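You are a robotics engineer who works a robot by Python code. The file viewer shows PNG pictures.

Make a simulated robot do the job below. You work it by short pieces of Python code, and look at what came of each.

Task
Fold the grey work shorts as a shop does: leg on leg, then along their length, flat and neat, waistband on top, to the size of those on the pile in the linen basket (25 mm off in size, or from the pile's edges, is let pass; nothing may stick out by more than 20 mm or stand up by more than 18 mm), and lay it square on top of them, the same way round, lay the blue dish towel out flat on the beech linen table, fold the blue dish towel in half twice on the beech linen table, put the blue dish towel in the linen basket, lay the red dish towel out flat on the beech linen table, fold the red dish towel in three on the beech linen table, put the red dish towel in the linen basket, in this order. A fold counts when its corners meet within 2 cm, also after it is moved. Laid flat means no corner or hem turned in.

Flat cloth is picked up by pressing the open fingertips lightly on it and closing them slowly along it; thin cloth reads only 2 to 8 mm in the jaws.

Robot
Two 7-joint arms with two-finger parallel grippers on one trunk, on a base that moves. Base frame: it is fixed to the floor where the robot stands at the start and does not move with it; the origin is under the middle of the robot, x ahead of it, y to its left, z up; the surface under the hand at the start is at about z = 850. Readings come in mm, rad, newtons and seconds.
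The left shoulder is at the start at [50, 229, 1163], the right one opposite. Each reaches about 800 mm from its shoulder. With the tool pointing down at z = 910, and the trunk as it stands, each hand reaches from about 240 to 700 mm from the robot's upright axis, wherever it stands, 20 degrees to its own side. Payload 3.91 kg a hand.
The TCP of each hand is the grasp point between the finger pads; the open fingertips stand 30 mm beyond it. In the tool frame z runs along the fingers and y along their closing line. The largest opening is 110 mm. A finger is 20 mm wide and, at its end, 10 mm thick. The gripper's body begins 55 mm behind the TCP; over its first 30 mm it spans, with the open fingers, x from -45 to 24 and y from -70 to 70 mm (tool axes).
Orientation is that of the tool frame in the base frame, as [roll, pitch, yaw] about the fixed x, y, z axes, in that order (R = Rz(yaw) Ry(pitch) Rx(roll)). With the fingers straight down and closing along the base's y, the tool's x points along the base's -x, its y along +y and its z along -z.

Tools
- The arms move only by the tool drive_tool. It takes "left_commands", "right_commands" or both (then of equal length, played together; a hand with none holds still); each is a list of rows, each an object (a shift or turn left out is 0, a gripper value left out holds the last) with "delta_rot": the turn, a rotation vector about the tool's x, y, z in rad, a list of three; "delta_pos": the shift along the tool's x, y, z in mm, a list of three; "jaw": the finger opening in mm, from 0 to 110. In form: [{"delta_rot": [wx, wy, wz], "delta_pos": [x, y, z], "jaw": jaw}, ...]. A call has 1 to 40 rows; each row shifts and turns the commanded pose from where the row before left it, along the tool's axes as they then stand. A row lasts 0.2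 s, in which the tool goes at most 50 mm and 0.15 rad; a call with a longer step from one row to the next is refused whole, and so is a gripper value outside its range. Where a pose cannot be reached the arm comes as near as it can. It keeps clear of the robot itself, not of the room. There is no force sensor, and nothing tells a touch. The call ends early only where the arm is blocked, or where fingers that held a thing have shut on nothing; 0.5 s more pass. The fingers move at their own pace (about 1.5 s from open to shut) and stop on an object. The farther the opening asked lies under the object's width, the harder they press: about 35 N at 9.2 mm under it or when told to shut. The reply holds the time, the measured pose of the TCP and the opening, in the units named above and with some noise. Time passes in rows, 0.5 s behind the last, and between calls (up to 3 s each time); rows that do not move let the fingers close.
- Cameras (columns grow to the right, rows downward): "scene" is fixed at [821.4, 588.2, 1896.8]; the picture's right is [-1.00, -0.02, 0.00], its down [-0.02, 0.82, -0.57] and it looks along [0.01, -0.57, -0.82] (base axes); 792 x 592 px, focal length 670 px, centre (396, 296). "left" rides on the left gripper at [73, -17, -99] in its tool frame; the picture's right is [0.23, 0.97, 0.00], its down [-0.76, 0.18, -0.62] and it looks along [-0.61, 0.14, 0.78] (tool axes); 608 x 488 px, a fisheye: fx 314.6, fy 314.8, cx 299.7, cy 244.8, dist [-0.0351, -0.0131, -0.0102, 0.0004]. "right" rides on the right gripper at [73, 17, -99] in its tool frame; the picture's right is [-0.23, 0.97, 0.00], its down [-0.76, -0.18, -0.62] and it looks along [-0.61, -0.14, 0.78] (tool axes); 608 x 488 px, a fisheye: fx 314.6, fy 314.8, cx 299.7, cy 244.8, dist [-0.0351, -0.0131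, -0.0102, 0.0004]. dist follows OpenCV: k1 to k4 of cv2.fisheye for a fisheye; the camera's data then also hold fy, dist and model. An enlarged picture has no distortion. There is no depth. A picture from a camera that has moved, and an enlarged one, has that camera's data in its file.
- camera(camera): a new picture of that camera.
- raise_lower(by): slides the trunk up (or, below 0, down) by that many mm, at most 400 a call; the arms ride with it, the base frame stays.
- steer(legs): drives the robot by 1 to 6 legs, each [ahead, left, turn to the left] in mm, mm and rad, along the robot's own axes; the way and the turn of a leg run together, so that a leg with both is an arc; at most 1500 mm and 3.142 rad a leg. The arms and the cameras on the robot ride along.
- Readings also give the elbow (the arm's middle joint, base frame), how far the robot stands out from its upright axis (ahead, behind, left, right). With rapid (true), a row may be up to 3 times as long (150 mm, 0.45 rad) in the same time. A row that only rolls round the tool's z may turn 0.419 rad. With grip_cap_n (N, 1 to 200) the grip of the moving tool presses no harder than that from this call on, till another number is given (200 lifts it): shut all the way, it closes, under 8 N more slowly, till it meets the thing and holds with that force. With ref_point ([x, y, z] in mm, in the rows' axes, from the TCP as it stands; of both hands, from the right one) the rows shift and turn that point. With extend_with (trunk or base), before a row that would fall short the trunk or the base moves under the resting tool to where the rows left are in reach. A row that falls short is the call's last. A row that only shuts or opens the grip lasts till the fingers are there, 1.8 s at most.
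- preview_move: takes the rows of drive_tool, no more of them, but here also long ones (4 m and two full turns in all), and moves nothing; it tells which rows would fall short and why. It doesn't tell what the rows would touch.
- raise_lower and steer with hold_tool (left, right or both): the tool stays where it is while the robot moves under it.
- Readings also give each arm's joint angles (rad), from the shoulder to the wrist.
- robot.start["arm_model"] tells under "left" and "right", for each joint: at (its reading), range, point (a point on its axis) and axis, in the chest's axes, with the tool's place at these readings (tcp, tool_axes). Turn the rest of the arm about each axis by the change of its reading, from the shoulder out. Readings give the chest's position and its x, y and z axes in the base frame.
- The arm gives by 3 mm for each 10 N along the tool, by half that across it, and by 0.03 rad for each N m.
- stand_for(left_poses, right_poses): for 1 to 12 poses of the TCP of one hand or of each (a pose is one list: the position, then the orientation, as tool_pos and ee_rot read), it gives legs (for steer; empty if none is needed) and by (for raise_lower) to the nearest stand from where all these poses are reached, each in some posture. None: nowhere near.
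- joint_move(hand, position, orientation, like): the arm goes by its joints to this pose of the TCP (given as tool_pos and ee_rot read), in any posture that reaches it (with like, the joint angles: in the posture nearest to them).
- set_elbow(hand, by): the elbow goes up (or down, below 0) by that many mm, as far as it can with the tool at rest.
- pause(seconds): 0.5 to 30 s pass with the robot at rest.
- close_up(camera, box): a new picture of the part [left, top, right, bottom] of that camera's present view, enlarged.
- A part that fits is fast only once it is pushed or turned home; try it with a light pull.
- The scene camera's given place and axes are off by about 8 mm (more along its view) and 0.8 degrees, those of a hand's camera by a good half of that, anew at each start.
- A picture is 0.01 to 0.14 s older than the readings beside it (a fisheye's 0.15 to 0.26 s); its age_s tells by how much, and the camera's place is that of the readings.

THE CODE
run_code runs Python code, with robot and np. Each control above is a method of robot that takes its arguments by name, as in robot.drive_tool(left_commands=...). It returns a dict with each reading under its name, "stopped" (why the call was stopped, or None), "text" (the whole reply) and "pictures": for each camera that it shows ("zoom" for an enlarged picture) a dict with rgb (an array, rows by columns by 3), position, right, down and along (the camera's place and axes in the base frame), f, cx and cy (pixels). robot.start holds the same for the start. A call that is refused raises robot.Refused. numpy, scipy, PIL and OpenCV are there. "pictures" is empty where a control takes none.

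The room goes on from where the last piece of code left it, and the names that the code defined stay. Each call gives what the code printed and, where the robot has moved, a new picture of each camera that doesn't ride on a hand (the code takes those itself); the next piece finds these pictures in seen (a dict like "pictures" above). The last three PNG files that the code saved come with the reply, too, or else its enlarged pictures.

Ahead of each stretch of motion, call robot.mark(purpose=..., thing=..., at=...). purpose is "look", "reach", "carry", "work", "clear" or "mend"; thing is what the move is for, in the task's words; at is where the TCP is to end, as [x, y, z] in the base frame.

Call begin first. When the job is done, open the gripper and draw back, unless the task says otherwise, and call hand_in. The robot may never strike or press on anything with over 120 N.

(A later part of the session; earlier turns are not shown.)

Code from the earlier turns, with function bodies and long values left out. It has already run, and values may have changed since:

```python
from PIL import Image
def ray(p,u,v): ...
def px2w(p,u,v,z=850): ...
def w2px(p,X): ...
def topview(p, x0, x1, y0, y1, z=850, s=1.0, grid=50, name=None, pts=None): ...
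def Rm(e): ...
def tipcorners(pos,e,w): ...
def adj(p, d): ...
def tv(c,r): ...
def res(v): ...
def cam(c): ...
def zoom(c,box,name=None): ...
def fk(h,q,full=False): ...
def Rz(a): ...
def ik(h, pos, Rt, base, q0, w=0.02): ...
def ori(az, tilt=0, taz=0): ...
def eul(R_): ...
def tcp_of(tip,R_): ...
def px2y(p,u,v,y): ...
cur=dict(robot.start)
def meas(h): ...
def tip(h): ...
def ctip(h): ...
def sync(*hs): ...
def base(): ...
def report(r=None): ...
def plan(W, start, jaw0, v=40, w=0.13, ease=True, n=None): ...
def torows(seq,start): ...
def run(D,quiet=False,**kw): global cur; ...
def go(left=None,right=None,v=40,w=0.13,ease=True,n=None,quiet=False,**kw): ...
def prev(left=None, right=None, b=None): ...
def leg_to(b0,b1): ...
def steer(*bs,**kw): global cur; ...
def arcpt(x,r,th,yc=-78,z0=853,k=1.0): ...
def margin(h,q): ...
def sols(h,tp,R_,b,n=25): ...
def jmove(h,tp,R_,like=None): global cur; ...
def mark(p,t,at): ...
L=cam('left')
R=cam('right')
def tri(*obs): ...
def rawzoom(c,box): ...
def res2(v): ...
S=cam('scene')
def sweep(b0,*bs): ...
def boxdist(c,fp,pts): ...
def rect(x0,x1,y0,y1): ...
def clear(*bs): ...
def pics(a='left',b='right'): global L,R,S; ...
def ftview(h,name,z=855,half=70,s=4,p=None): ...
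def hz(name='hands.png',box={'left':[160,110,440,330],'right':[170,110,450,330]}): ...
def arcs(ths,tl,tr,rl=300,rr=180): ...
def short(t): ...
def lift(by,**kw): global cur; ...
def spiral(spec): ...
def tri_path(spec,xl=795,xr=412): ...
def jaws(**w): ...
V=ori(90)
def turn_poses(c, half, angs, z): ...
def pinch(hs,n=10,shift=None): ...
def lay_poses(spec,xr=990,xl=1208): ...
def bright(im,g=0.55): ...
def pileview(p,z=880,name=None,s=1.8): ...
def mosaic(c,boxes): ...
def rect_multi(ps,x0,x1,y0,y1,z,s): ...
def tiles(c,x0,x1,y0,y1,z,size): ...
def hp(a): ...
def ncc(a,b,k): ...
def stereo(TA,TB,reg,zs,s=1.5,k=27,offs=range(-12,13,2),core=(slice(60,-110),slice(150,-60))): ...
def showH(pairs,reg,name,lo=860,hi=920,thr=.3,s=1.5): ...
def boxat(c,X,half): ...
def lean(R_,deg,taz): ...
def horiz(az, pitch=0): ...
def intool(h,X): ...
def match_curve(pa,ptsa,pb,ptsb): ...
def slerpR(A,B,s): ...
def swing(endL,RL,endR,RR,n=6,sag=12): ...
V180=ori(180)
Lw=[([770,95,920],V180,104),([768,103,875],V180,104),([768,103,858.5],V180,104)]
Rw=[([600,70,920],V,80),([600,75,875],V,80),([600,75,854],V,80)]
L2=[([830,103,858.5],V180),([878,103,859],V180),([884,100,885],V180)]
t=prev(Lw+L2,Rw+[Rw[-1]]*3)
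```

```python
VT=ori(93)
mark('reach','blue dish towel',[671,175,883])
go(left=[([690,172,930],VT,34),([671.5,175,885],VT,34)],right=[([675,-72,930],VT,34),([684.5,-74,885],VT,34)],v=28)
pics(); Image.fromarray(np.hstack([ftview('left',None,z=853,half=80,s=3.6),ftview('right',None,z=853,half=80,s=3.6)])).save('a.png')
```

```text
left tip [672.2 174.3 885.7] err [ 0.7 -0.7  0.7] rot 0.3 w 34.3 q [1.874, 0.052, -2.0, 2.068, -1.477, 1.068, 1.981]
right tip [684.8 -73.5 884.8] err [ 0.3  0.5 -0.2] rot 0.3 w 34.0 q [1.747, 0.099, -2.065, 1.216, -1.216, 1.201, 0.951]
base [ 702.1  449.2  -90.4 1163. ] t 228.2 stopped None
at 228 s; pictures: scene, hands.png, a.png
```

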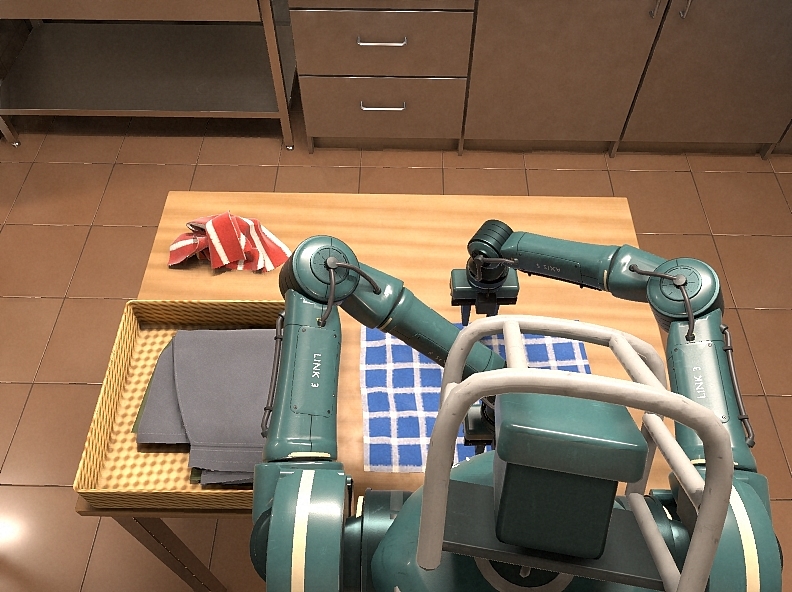

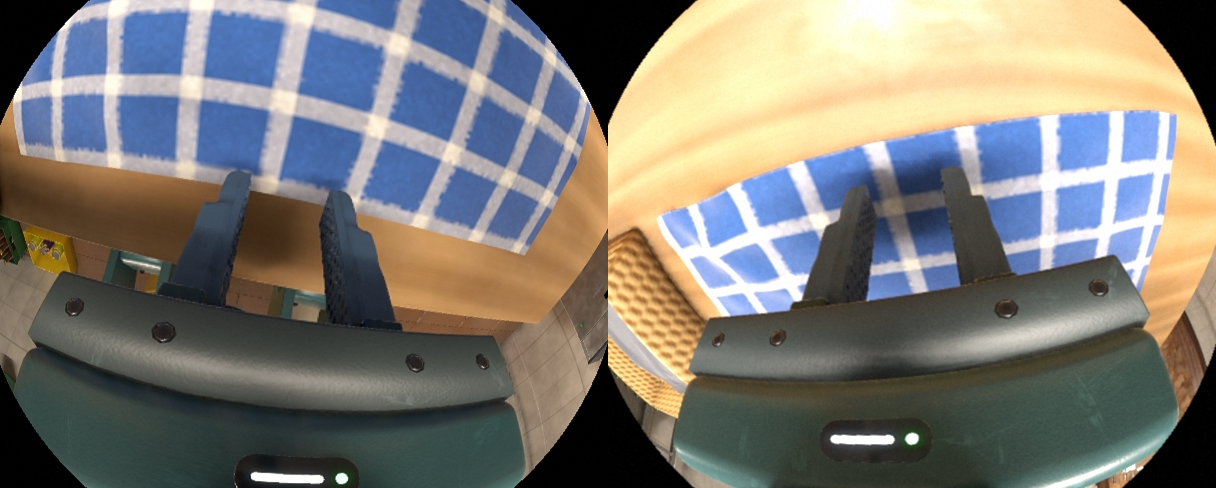

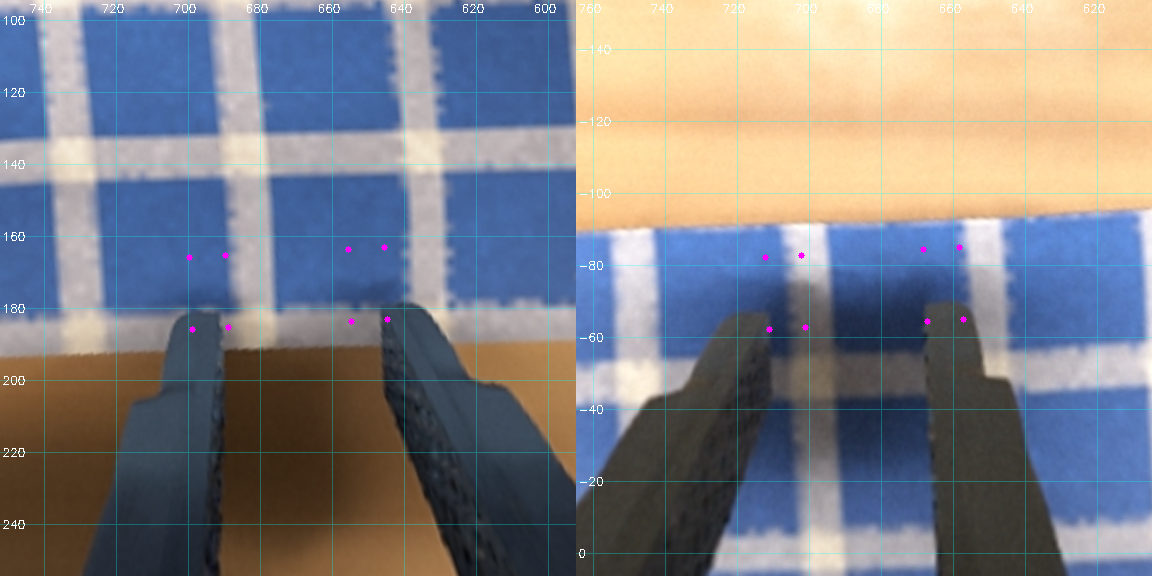

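```python
print(px2w(L,18,154,853),px2w(L,525,256,853),px2w(R,657-608,218,853),px2w(R,1176-608,114,853))
go(left=[([671,174,865],VT),([671,174,849.5],VT)],right=[([689.5,-74,865],VT),([689.5,-74,849.5],VT)],v=10)
mark('work','blue dish towel',[671,174,883])
hz('a.png',box={'left':[170,90,430,300],'right':[170,90,430,300]})
pinch(['left','right'],9)
hz(box={'left':[170,90,430,300],'right':[170,90,430,300]})
```

```text
[878.832 193.502 853.   ] [467.786 184.567 853.   ] [893.292 -81.848 853.   ] [ 488.126 -101.958  853.   ]
left tip [671.8 173.2 853.2] err [ 0.8 -0.8  3.7] rot 0.1 w 34.3 q [1.81, 0.021, -2.066, 2.033, -1.562, 1.028, 2.007]
right tip [690.7 -74.3 854. ] err [ 1.2 -0.3  4.5] rot 0.2 w 34.0 q [1.682, 0.066, -2.086, 1.169, -1.246, 1.159, 0.949]
base [ 702.3  450.1  -90.3 1163.5] t 229.7 stopped None
STOPPED time_s: 233.6
left_tool_pos: [671.0, 172.4, 883.7]
left_ee_rot: [-3.14, -0.007, -1.521]
left_gripper_width: 3.7
left_joint angles: [1.813, 0.016, -2.063, 2.035, -1.564, 1.033, 2.016]
left_elbow: [916.0, 94.0, 1228.0]
right_tool_pos: [690.5, -74.5, 884.2]
right_ee_rot: [3.141, -0.007, -1.513]
right_gripper_width: 2.8
right_joint angles: [1.686, 0.07, -2.086, 1.18, -1.253, 1.154, 0.949]
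right_elbow: [466.0, 91.1, 1189.1]
left joints allow a turn about the tool's z of: [4.887, -0.873]
right joints allow a turn about the tool's z of: [2.269, -3.84]
trunk travel left (down, up): [-383.0, 120.0]
robot x, y, heading: [702.4, 447.3, -1.575]
stands out: [630.0, 300.0, 300.0, 310.0]
chest position: [702.0, 449.3, 1162.5]
chest axes: [[-0.0063, -1.0, 0.0003], [1.0, -0.0063, 0.0], [0.0, 0.0003, 1.0]]
stopped in row 8 (right hand): the held thing left the tool; the commanded pose is now the measured one
left tip [671.1 172.2 853.7] err [ 0.1 -1.8  4.2] rot 0.4 w 3.7 q [1.813, 0.016, -2.063, 2.035, -1.564, 1.033, 2.016]
right tip [690.5 -74.7 854.2] err [ 1.  -0.7  4.7] rot 0.5 w 2.8 q [1.686, 0.07, -2.086, 1.18, -1.253, 1.154, 0.949]
base [ 702.   449.3  -90.4 1162.5] t 233.6 stopped stopped in row 8 (right hand): the held thing left the tool; the commanded pose is now the measured one
at 234 s; pictures: scene, a.png, hands.png
```

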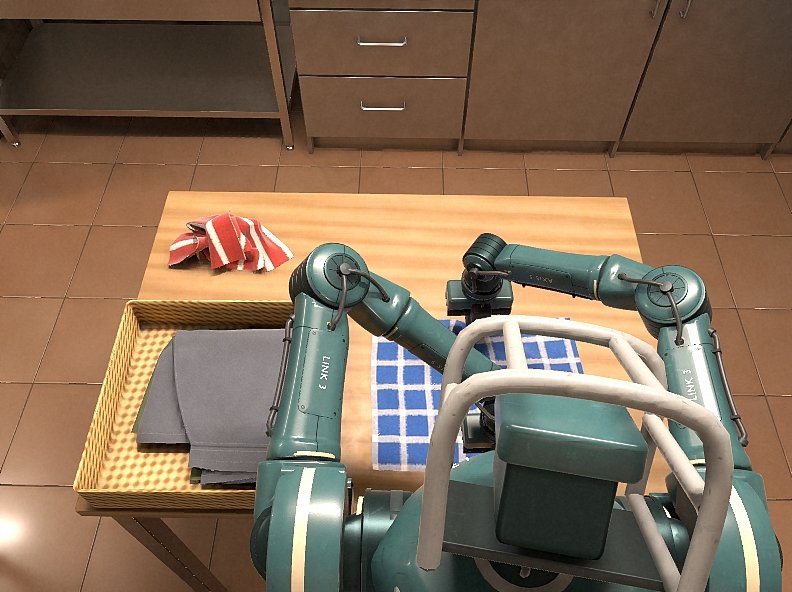

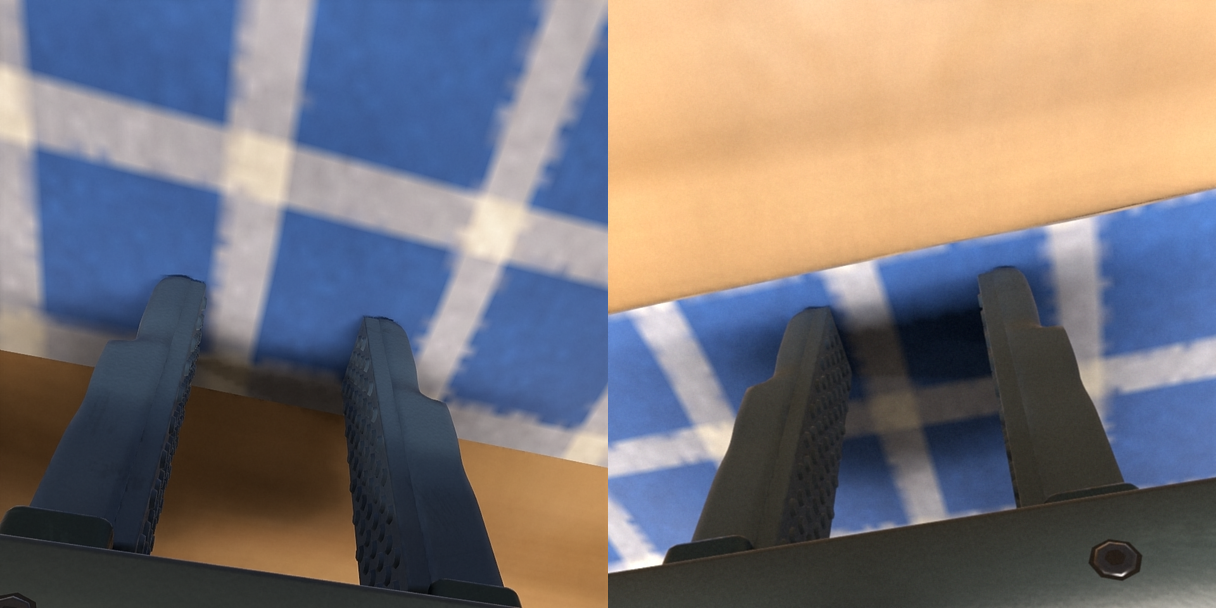

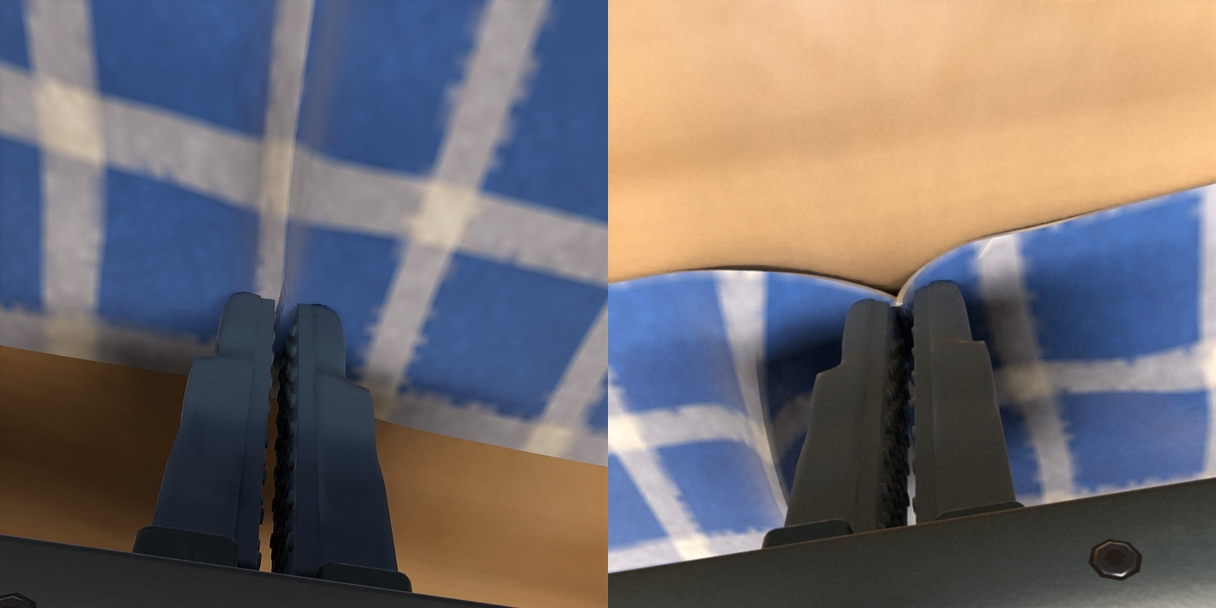

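```python
jaws(left=0,right=0); report()
hz(box={'left':[170,90,430,300],'right':[170,90,430,300]}); pics()
zoom('right',[240,130,360,250],'a.png');
```

```text
left tip [671.1 172.  853.6] err [ 0.  -0.2 -0.1] rot 0.2 w 1.6 q [1.813, 0.016, -2.065, 2.035, -1.566, 1.033, 2.018]
right tip [690.5 -74.5 854.1] err [ 0.   0.2 -0.1] rot 0.0 w 1.8 q [1.686, 0.072, -2.086, 1.182, -1.255, 1.152, 0.951]
base [ 702.   449.3  -90.4 1162.8] t 234.5 stopped None
at 235 s; pictures: scene, hands.png, a.png
```

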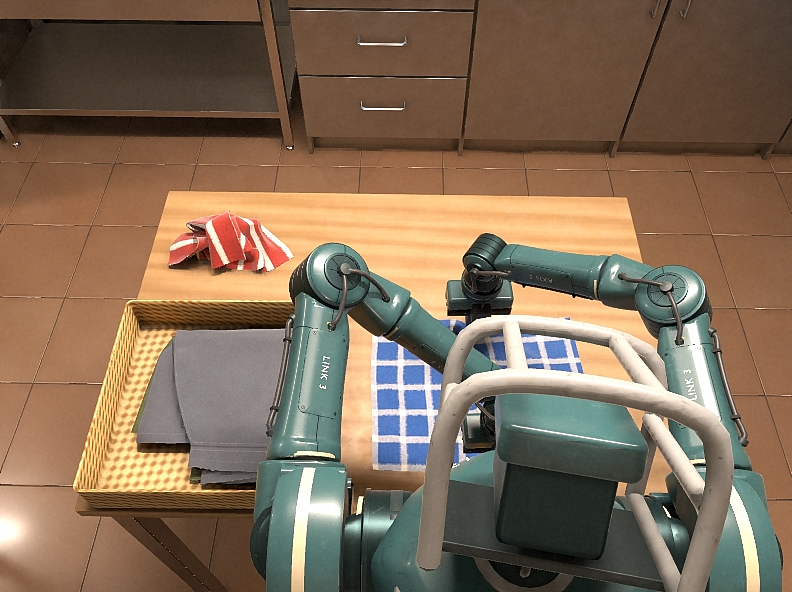

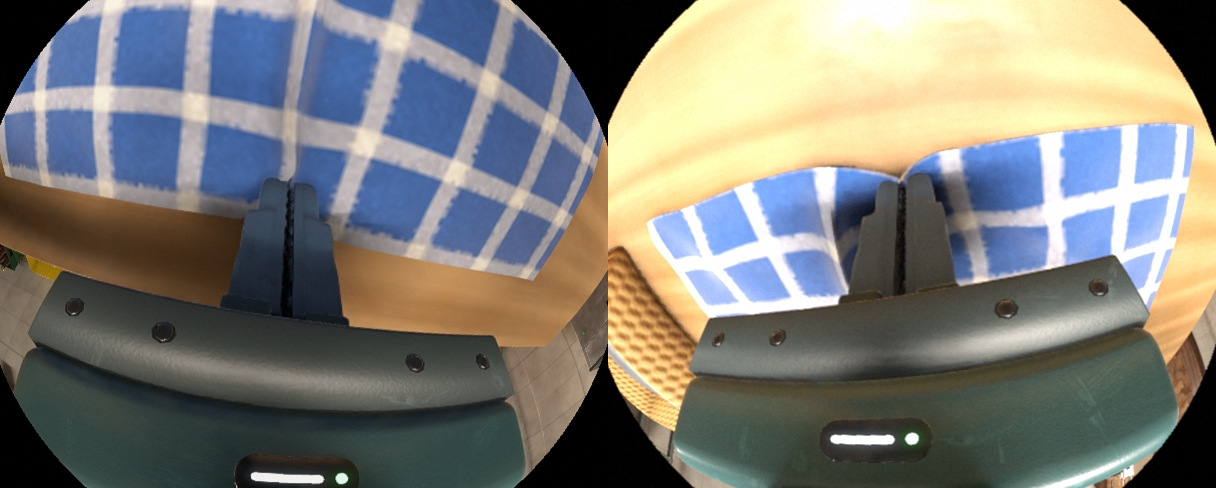

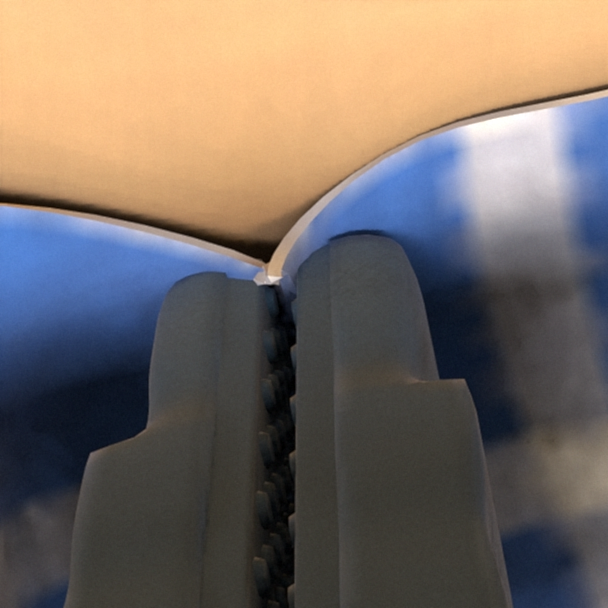

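```python
report()
pics()
```

```text
left tip [671.1 172.  853.6] err [ 0.  -0.2 -0.1] rot 0.2 w 1.6 q [1.813, 0.016, -2.065, 2.035, -1.566, 1.033, 2.018]
right tip [690.5 -74.5 854.1] err [ 0.   0.2 -0.1] rot 0.0 w 1.8 q [1.686, 0.072, -2.086, 1.182, -1.255, 1.152, 0.951]
base [ 702.   449.3  -90.4 1162.8] t 234.5 stopped None
at 235 s; pictures: hands.png
```

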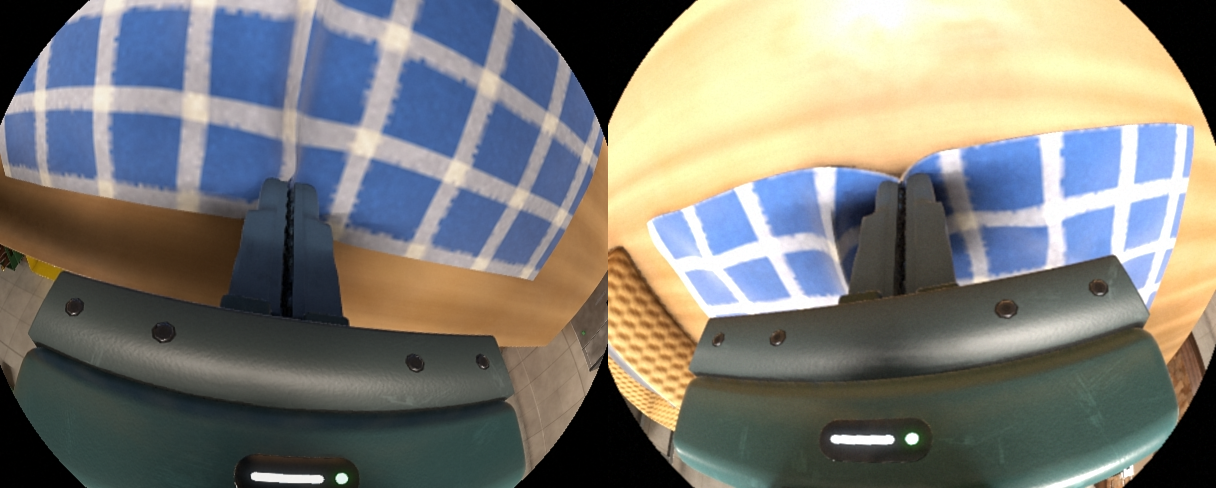

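```python
Image.fromarray(S['rgb']).save('scene.png')
topview(S,340,1340,-440,280,z=852,s=1.0,name='top.png')
print(cur.keys())
```

```text
dict_keys(['stopped', 'text', 'time_s', 'left_tool_pos', 'left_ee_rot', 'left_gripper_width', 'left_joint angles', 'left_elbow', 'right_tool_pos', 'right_ee_rot', 'right_gripper_width', 'right_joint angles', 'right_elbow', "left joints allow a turn about the tool's z of", "right joints allow a turn about the tool's z of", 'trunk travel left (down, up)', 'robot x, y, heading', 'stands out', 'chest position', 'chest axes', 'pictures'])
at 235 s; pictures: scene.png, top.png
```

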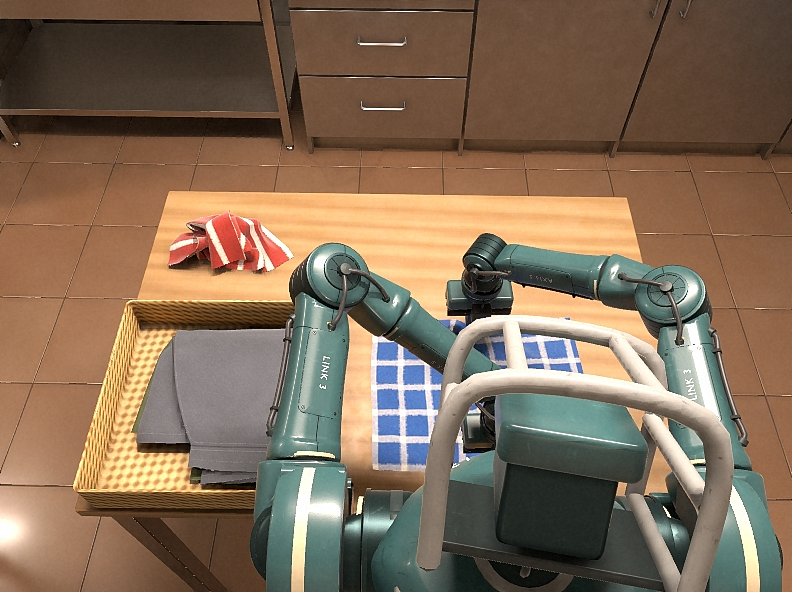

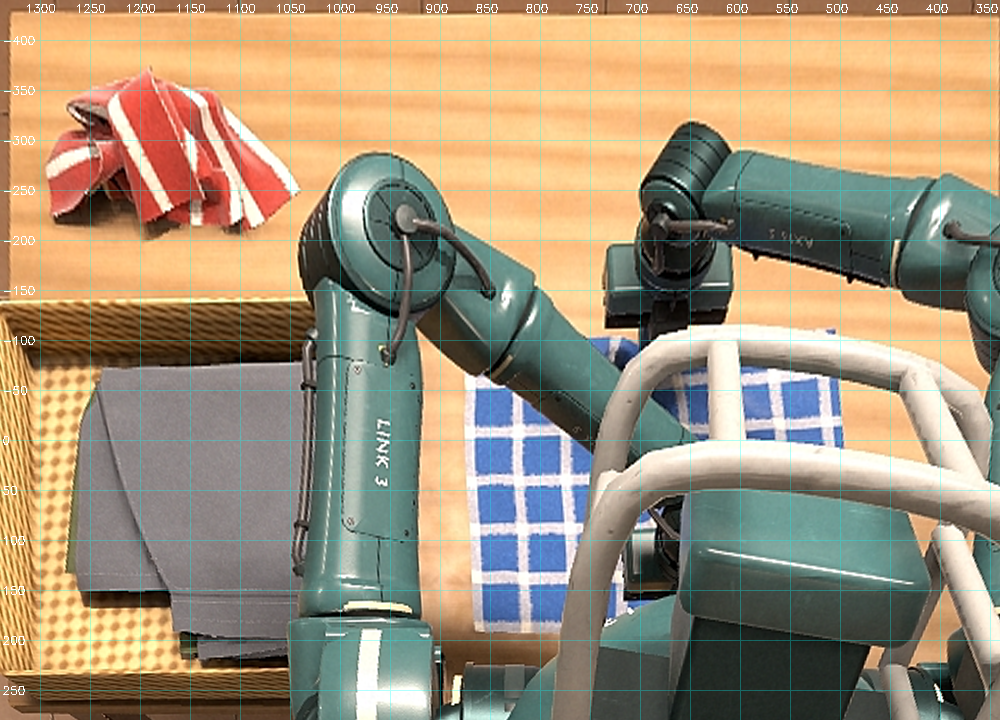

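```python
tl,tr=ctip('left'),ctip('right'); print(tl,tr,np.linalg.norm(tl-tr))
def side(spec,yl,yr,az=90):
    return [([x,yl,z],ori(az,t,0)) for x,z,t in spec],[([x,yr,z],ori(az,t,0)) for x,z,t in spec]
spec=[(700,960,0),(780,1070,0),(845,1075,5),(820,1040,10),(760,985,20),(690,925,30),(630,880,38),(600,864,40)]
for yl in(172,140,110):
    Lw,Rw=side(spec,yl,yl-248)
    print(yl,short(prev(Lw,Rw)))
```

```text
[671.058 172.193 853.701] [690.494 -74.711 854.201] 247.66764659503247
172 left hand would fall short: row 8 (row 8: joint 2, 6 at its end (1 is at the shoulder); short by 37.0 mm and 0.035 rad | right hand would fall short: row 3 (row 3: joint 2 at its end (1 is at the shoulder); short by 7.0 mm and 0.0 rad
140 left hand would fall short: row 8 (row 8: joint 2, 6 at its end (1 is at the shoulder); short by 35.0 mm and 0.035 rad | right hand would fall short: row 3 (row 3: joint 2 at its end (1 is at the shoulder); short by 53.0 mm and 0.07 rad
110 left hand would fall short: row 8 (row 8: joint 2, 6 at its end (1 is at the shoulder); short by 35.0 mm and 0.035 rad | right hand would fall short: row 2, 3, 4 (row 2: joint 2 at its end (1 is at the shoulder); short by 51.0 mm and 0.0 rad
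at 235 s; pictures: scene
```

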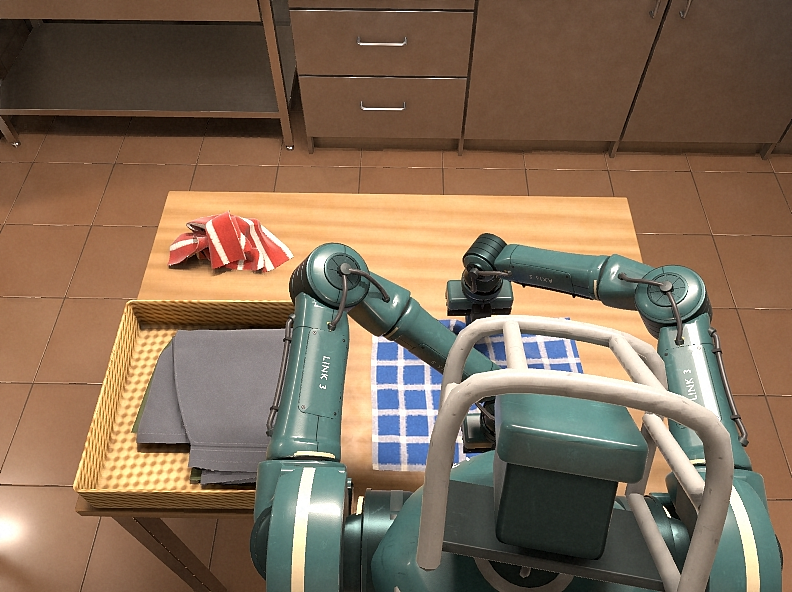

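```python
half=124.2
c0=(tl+tr)/2; a0=np.degrees(np.arctan2(*(tl-tr)[[1,0]]))-90; print(c0,a0)
Lw,Rw=turn_poses([(681,49),(683,55),(690,90),(690,130),(690,160)],half,[4,-5,-35,-65,-90],[960,1050,1075,1075,1070])
L2,R2=lay_poses([(135,1035,5),(70,980,15),(5,925,28),(-50,880,37),(-80,864,40)],xr=690-half,xl=690+half)
print(short(prev(Lw+L2,Rw+R2)))
print(prev(Lw,Rw))
```

```text
[680.776  48.741 853.951] 4.501036666115965
left hand would fall short: row 10 (row 10: joint 6 at its end (1 is at the shoulder); short by 29.0 mm and 0.035 rad | right hand would fall short: row 10 (row 10: the arm is stretched; short by 28.0 mm and 0.035 rad
every row is in reach
at 235 s; pictures: scene
```

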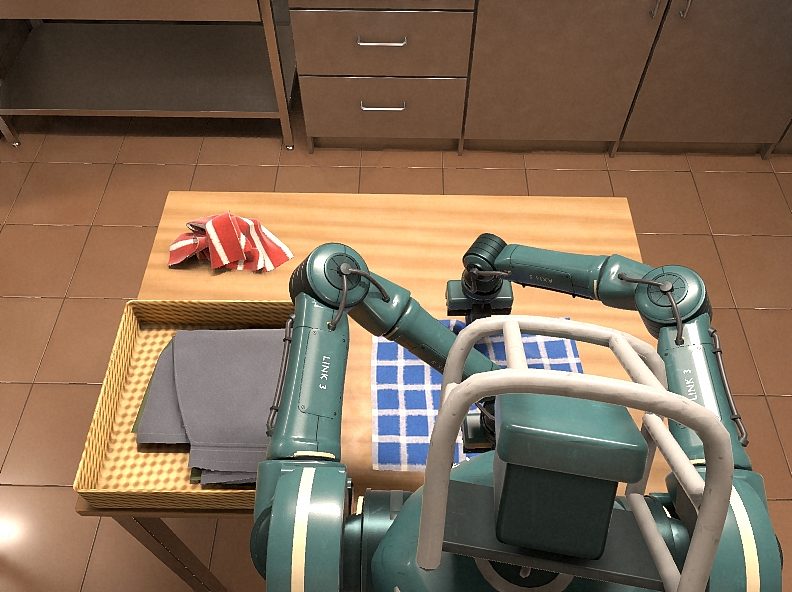

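```python
for yend,t in((-40,35),(-30,38),(-20,40),(-50,32)):
    y0=yend+240
    Lw,Rw=turn_poses([(681,49),(683,55),(690,100),(690,y0-40),(690,y0)],half,[4,-5,-35,-65,-90],[960,1050,1075,1075,1070])
    L2,R2=lay_poses([(y0-25,1035,5),(y0-90,980,15),(y0-155,925,25),(yend+30,880,t-2),(yend,864,t)],xr=690-half,xl=690+half)
    print(yend,t,short(prev(Lw+L2,Rw+R2)))
mark('work','blue dish towel',[690,60,1100])
Lw,Rw=turn_poses([(681,49)],half,[4],[925])
go(Lw,Rw,v=25)
pics()
```

```text
-40 35 every row is in reach
-30 38 every row is in reach
-20 40 every row is in reach
-50 32 every row is in reach
left tip [672.6 172.7 924.1] err [ 0.3 -0.2 -0.9] rot 0.4 w 1.6 q [1.929, 0.093, -1.911, 2.077, -1.379, 1.143, 1.96]
right tip [689.9 -75.  923.8] err [ 0.2 -0.1 -1.2] rot 0.4 w 1.8 q [1.801, 0.101, -2.018, 1.215, -1.19, 1.272, 0.934]
base [ 702.   449.   -90.4 1162.8] t 236.5 stopped None
at 237 s; pictures: scene, hands.png
```

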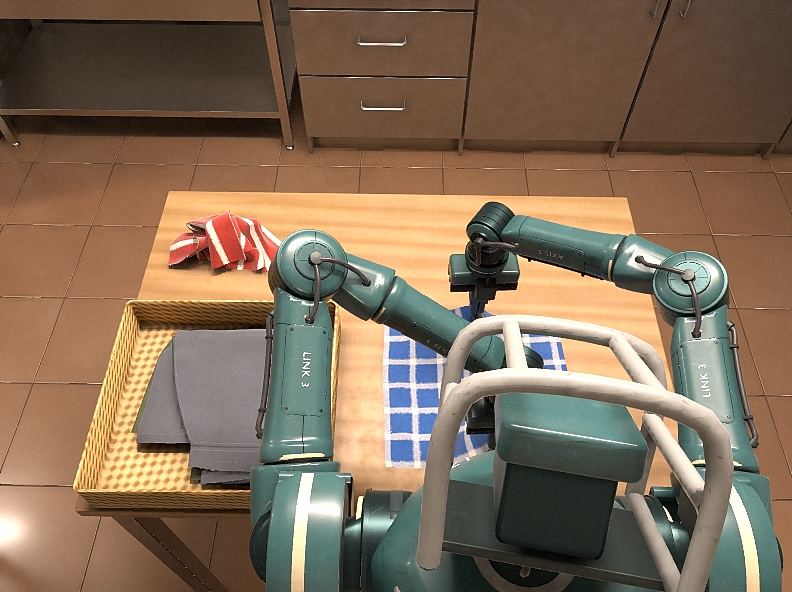

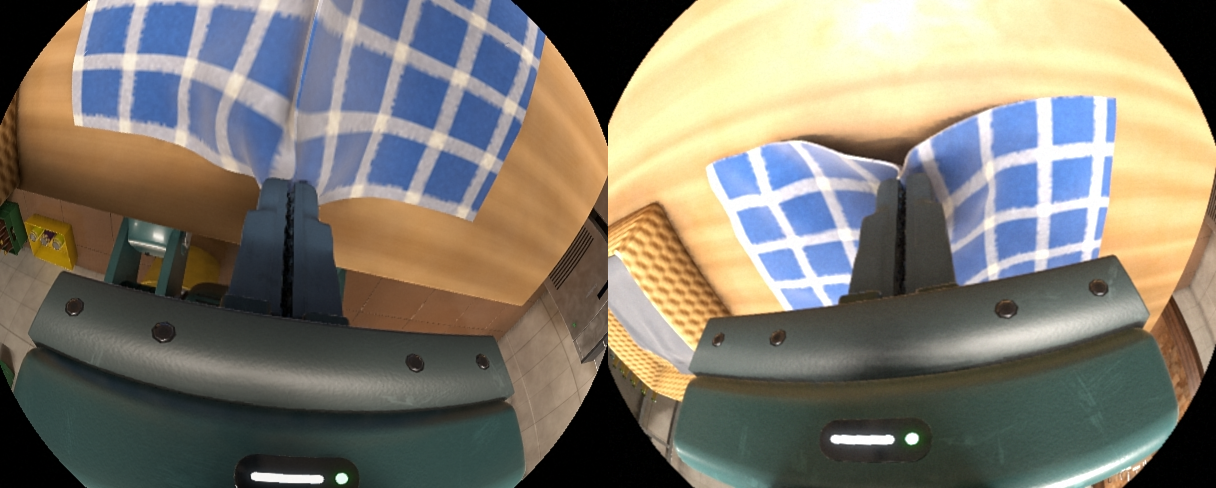

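```python
Lw,Rw=turn_poses([(683,55),(690,100),(690,160),(690,200)],half,[0,-30,-65,-90],[1040,1078,1080,1075])
print(short(prev(Lw,Rw)))
go(Lw,Rw,v=32,w=0.11)
pics()
```

```text
every row is in reach
left tip [ 814.4  200.4 1074.6] err [ 0.2  0.4 -0.4] rot 0.1 w 1.6 q [1.894, 0.674, -1.309, 2.377, -1.059, 1.695, 0.208]
right tip [ 566.4  199.2 1074.7] err [ 0.6 -0.8 -0.3] rot 0.2 w 1.8 q [2.676, 0.681, -2.103, 2.4, -0.792, 1.225, 2.908]
base [ 702.1  449.   -90.4 1162.4] t 241.0 stopped None
at 242 s; pictures: scene, hands.png
```

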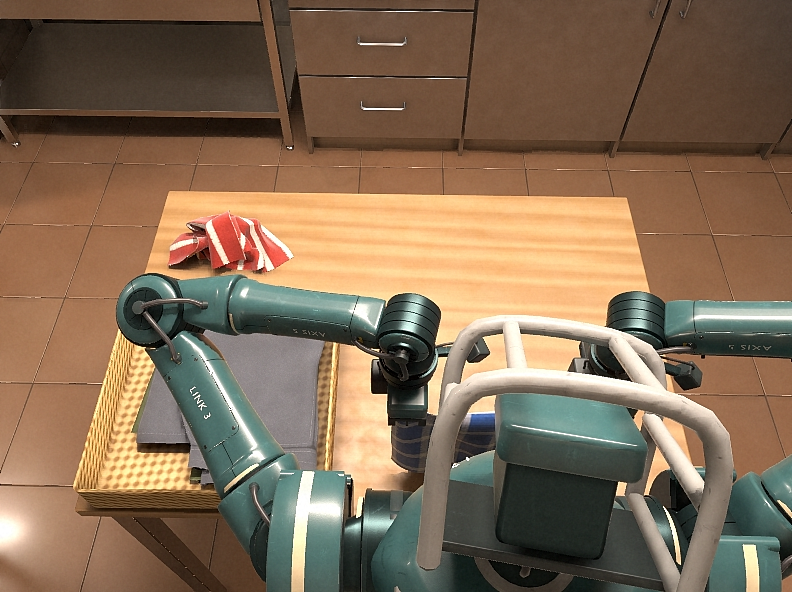

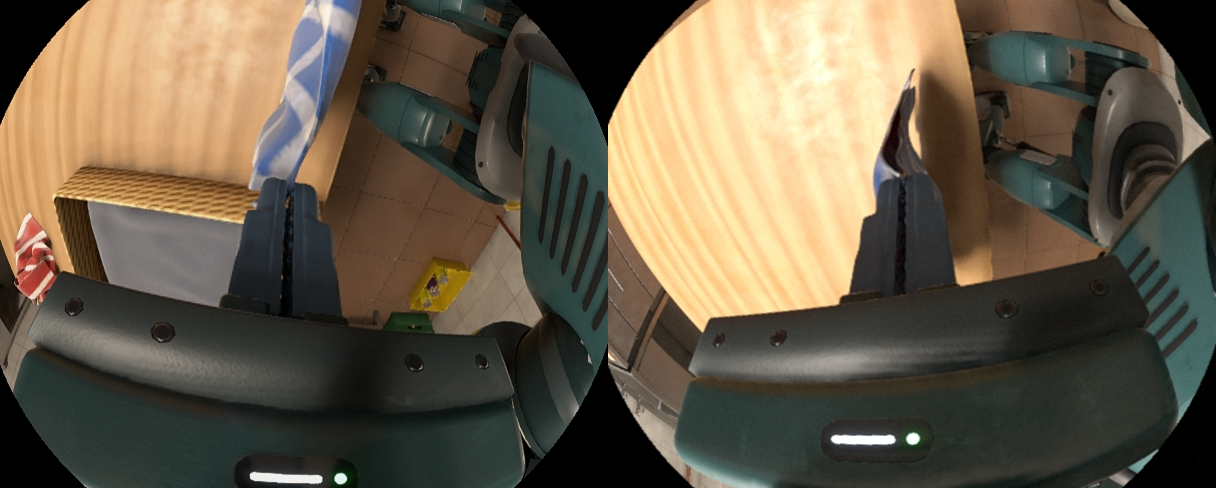

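```python
a=zoom('right',[220,40,380,220],'zr.png'); b=zoom('left',[220,0,400,220],'zl.png'); c=zoom('scene',[370,380,520,500],'zs.png')
```

```text
at 243 s; pictures: zr.png, zl.png, zs.png
```

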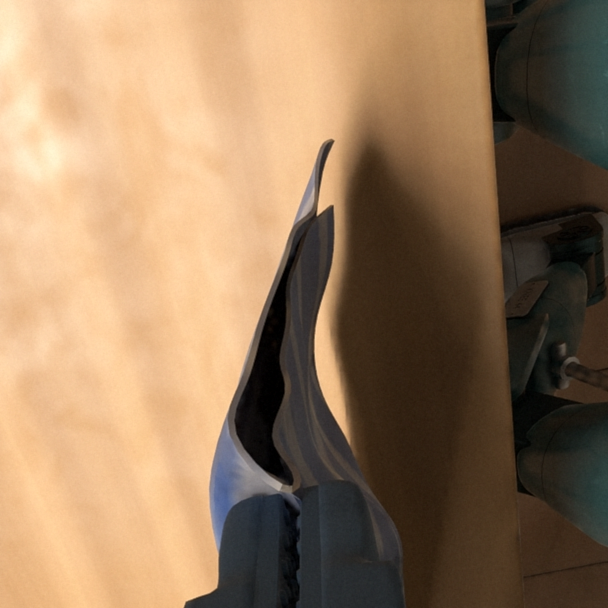

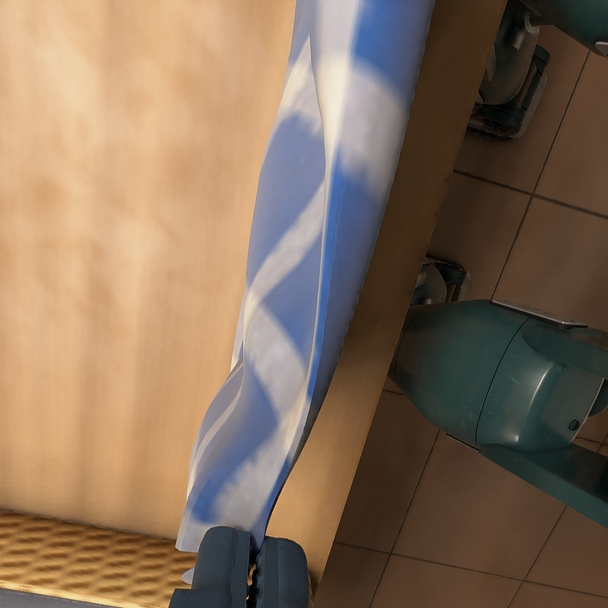

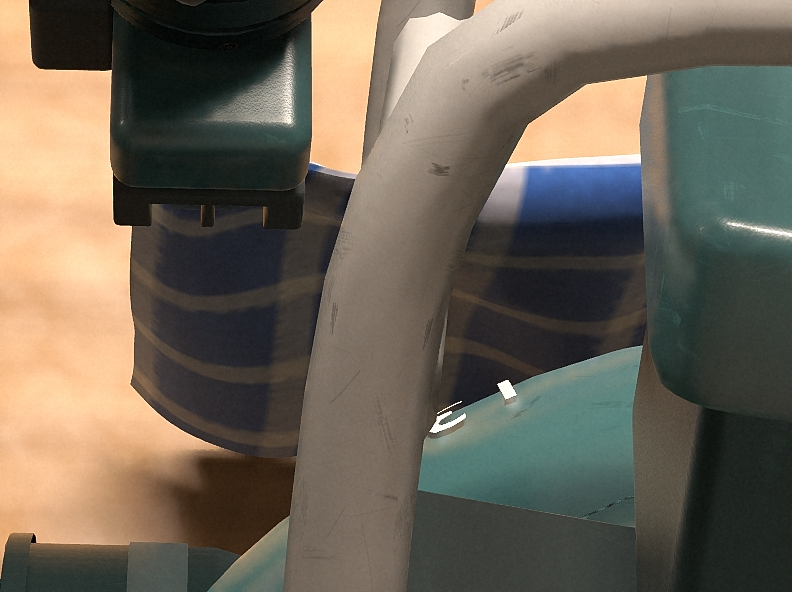

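```python
xr,xl=690-half-0.5,690+half+0.5
Lw,Rw=lay_poses([(197,1048,2),(160,1018,8),(97,970,16),(33,920,24),(-20,880,30),(-50,863,32)],xr=xr,xl=xl)
print(short(prev(Lw,Rw)))
mark('work','blue dish towel',[690,-66,888])
go(Lw,Rw,v=24)
pics()
```

```text
every row is in reach
left tip [814.5 -49.3 861.9] err [-0.2  0.7 -1.1] rot 0.2 w 1.6 q [1.393, 0.148, -1.642, 0.693, -1.307, 1.848, -0.997]
right tip [566.1 -49.9 862.4] err [ 0.8  0.1 -0.6] rot 0.4 w 1.6 q [1.578, 0.115, -2.21, 0.705, -0.798, 1.682, 2.014]
base [ 702.   449.3  -90.4 1163.6] t 246.4 stopped None
at 246 s; pictures: scene, hands.png
```

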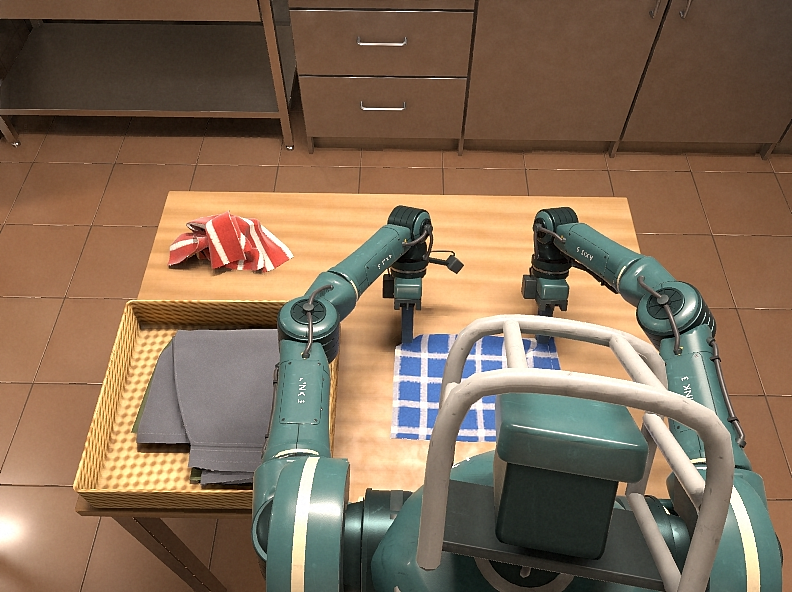

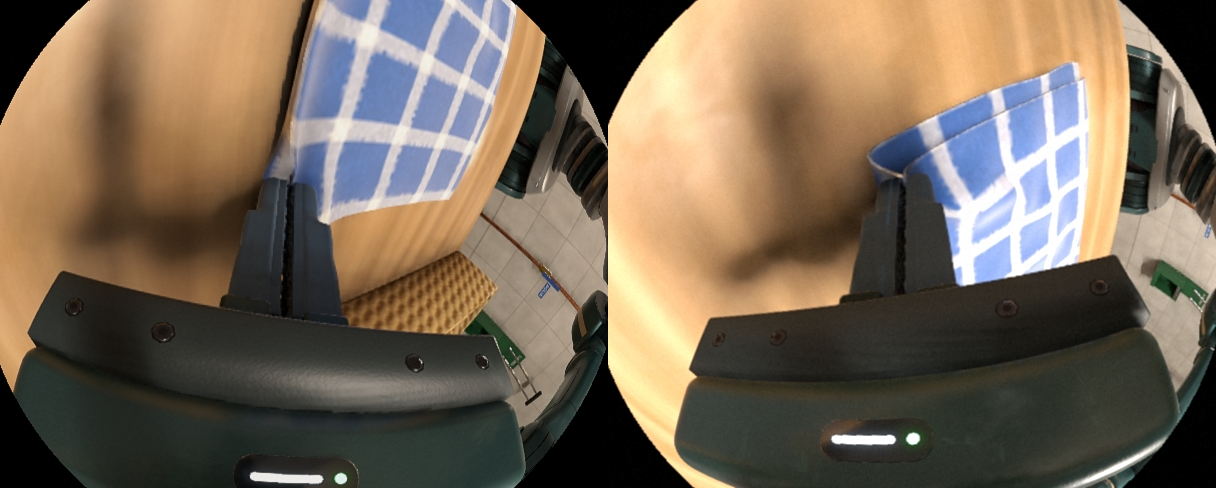

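```python
a=zoom('right',[240,40,500,240],'zr.png'); 
topview(R,500,720,-110,190,z=852,s=3,grid=20,name='tr.png'); topview(L,660,880,-110,190,z=852,s=3,grid=20,name='tl.png')
Image.fromarray(np.hstack([np.array(Image.open('tl.png')),np.array(Image.open('tr.png'))])).save('tt.png')
c=zoom('scene',[380,320,520,455],'zs.png')
import os
os.remove('tl.png');os.remove('tr.png')
```

```text
at 246 s; pictures: zr.png, tt.png, zs.png
```

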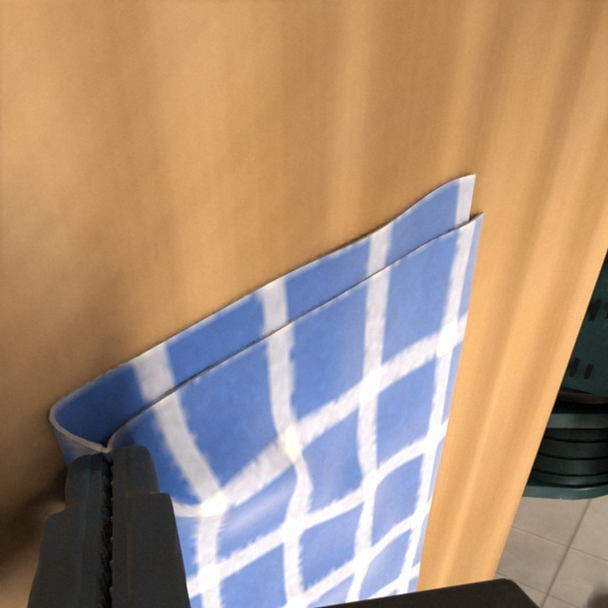

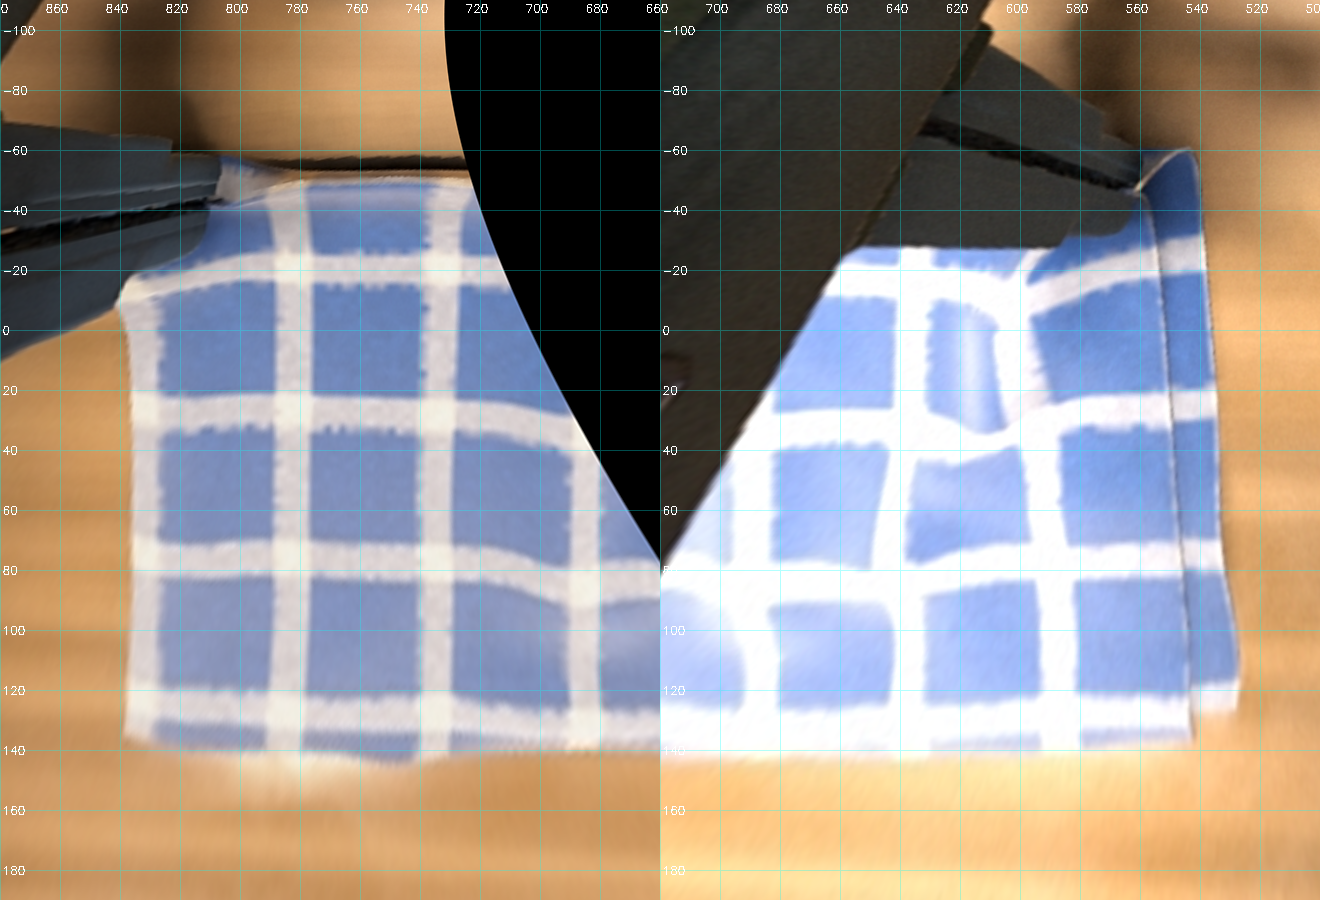

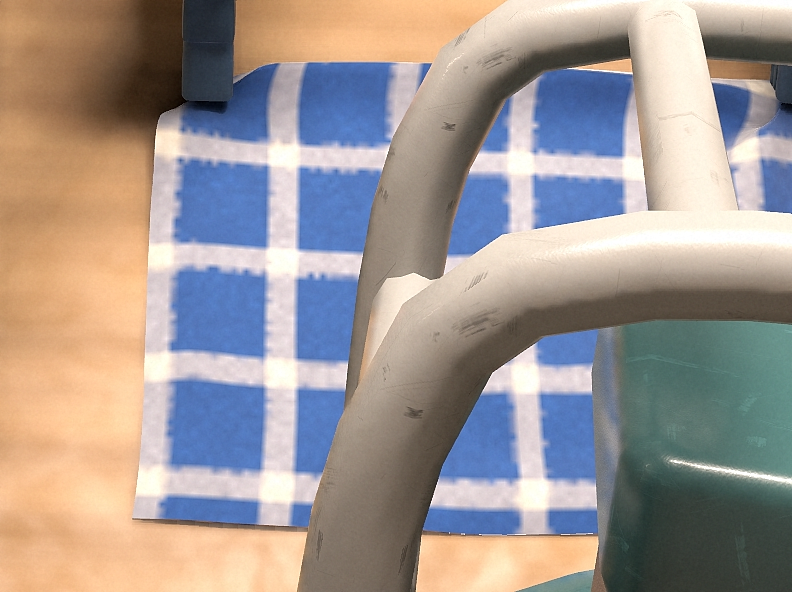

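```python
mark('clear','blue dish towel',[690,-40,1010])
jaws(left=16,right=16)
Lw=[([xl,-62,880],ori(0,24,90),20),([xl,-55,925],ori(0,10,90),30),([xl-10,-30,980],ori(0,0,90),40)]
Rw=[([xr,-62,880],ori(0,24,90),20),([xr,-55,925],ori(0,10,90),30),([xr+10,-30,980],ori(0,0,90),40)]
print(short(prev(Lw,Rw)))
go(Lw,Rw,v=28)
pics()
a=topview(R,500,860,-110,190,z=852,s=2,grid=20); b=topview(L,500,860,-110,190,z=852,s=2,grid=20)
Image.fromarray(np.hstack([b,a])).save('tt.png')
```

```text
every row is in reach
left tip [804.9 -29.5 978.7] err [ 0.2  0.5 -1.3] rot 0.1 w 38.4 q [1.658, 0.52, -1.574, 1.632, -1.492, 1.606, -0.45]
right tip [575.7 -30.3 979.3] err [ 0.4 -0.3 -0.7] rot 0.6 w 38.9 q [2.086, 0.449, -2.169, 1.639, -1.098, 1.218, 2.532]
base [ 702.2  449.3  -90.4 1162.6] t 249.6 stopped None
at 250 s; pictures: scene, hands.png, tt.png
```

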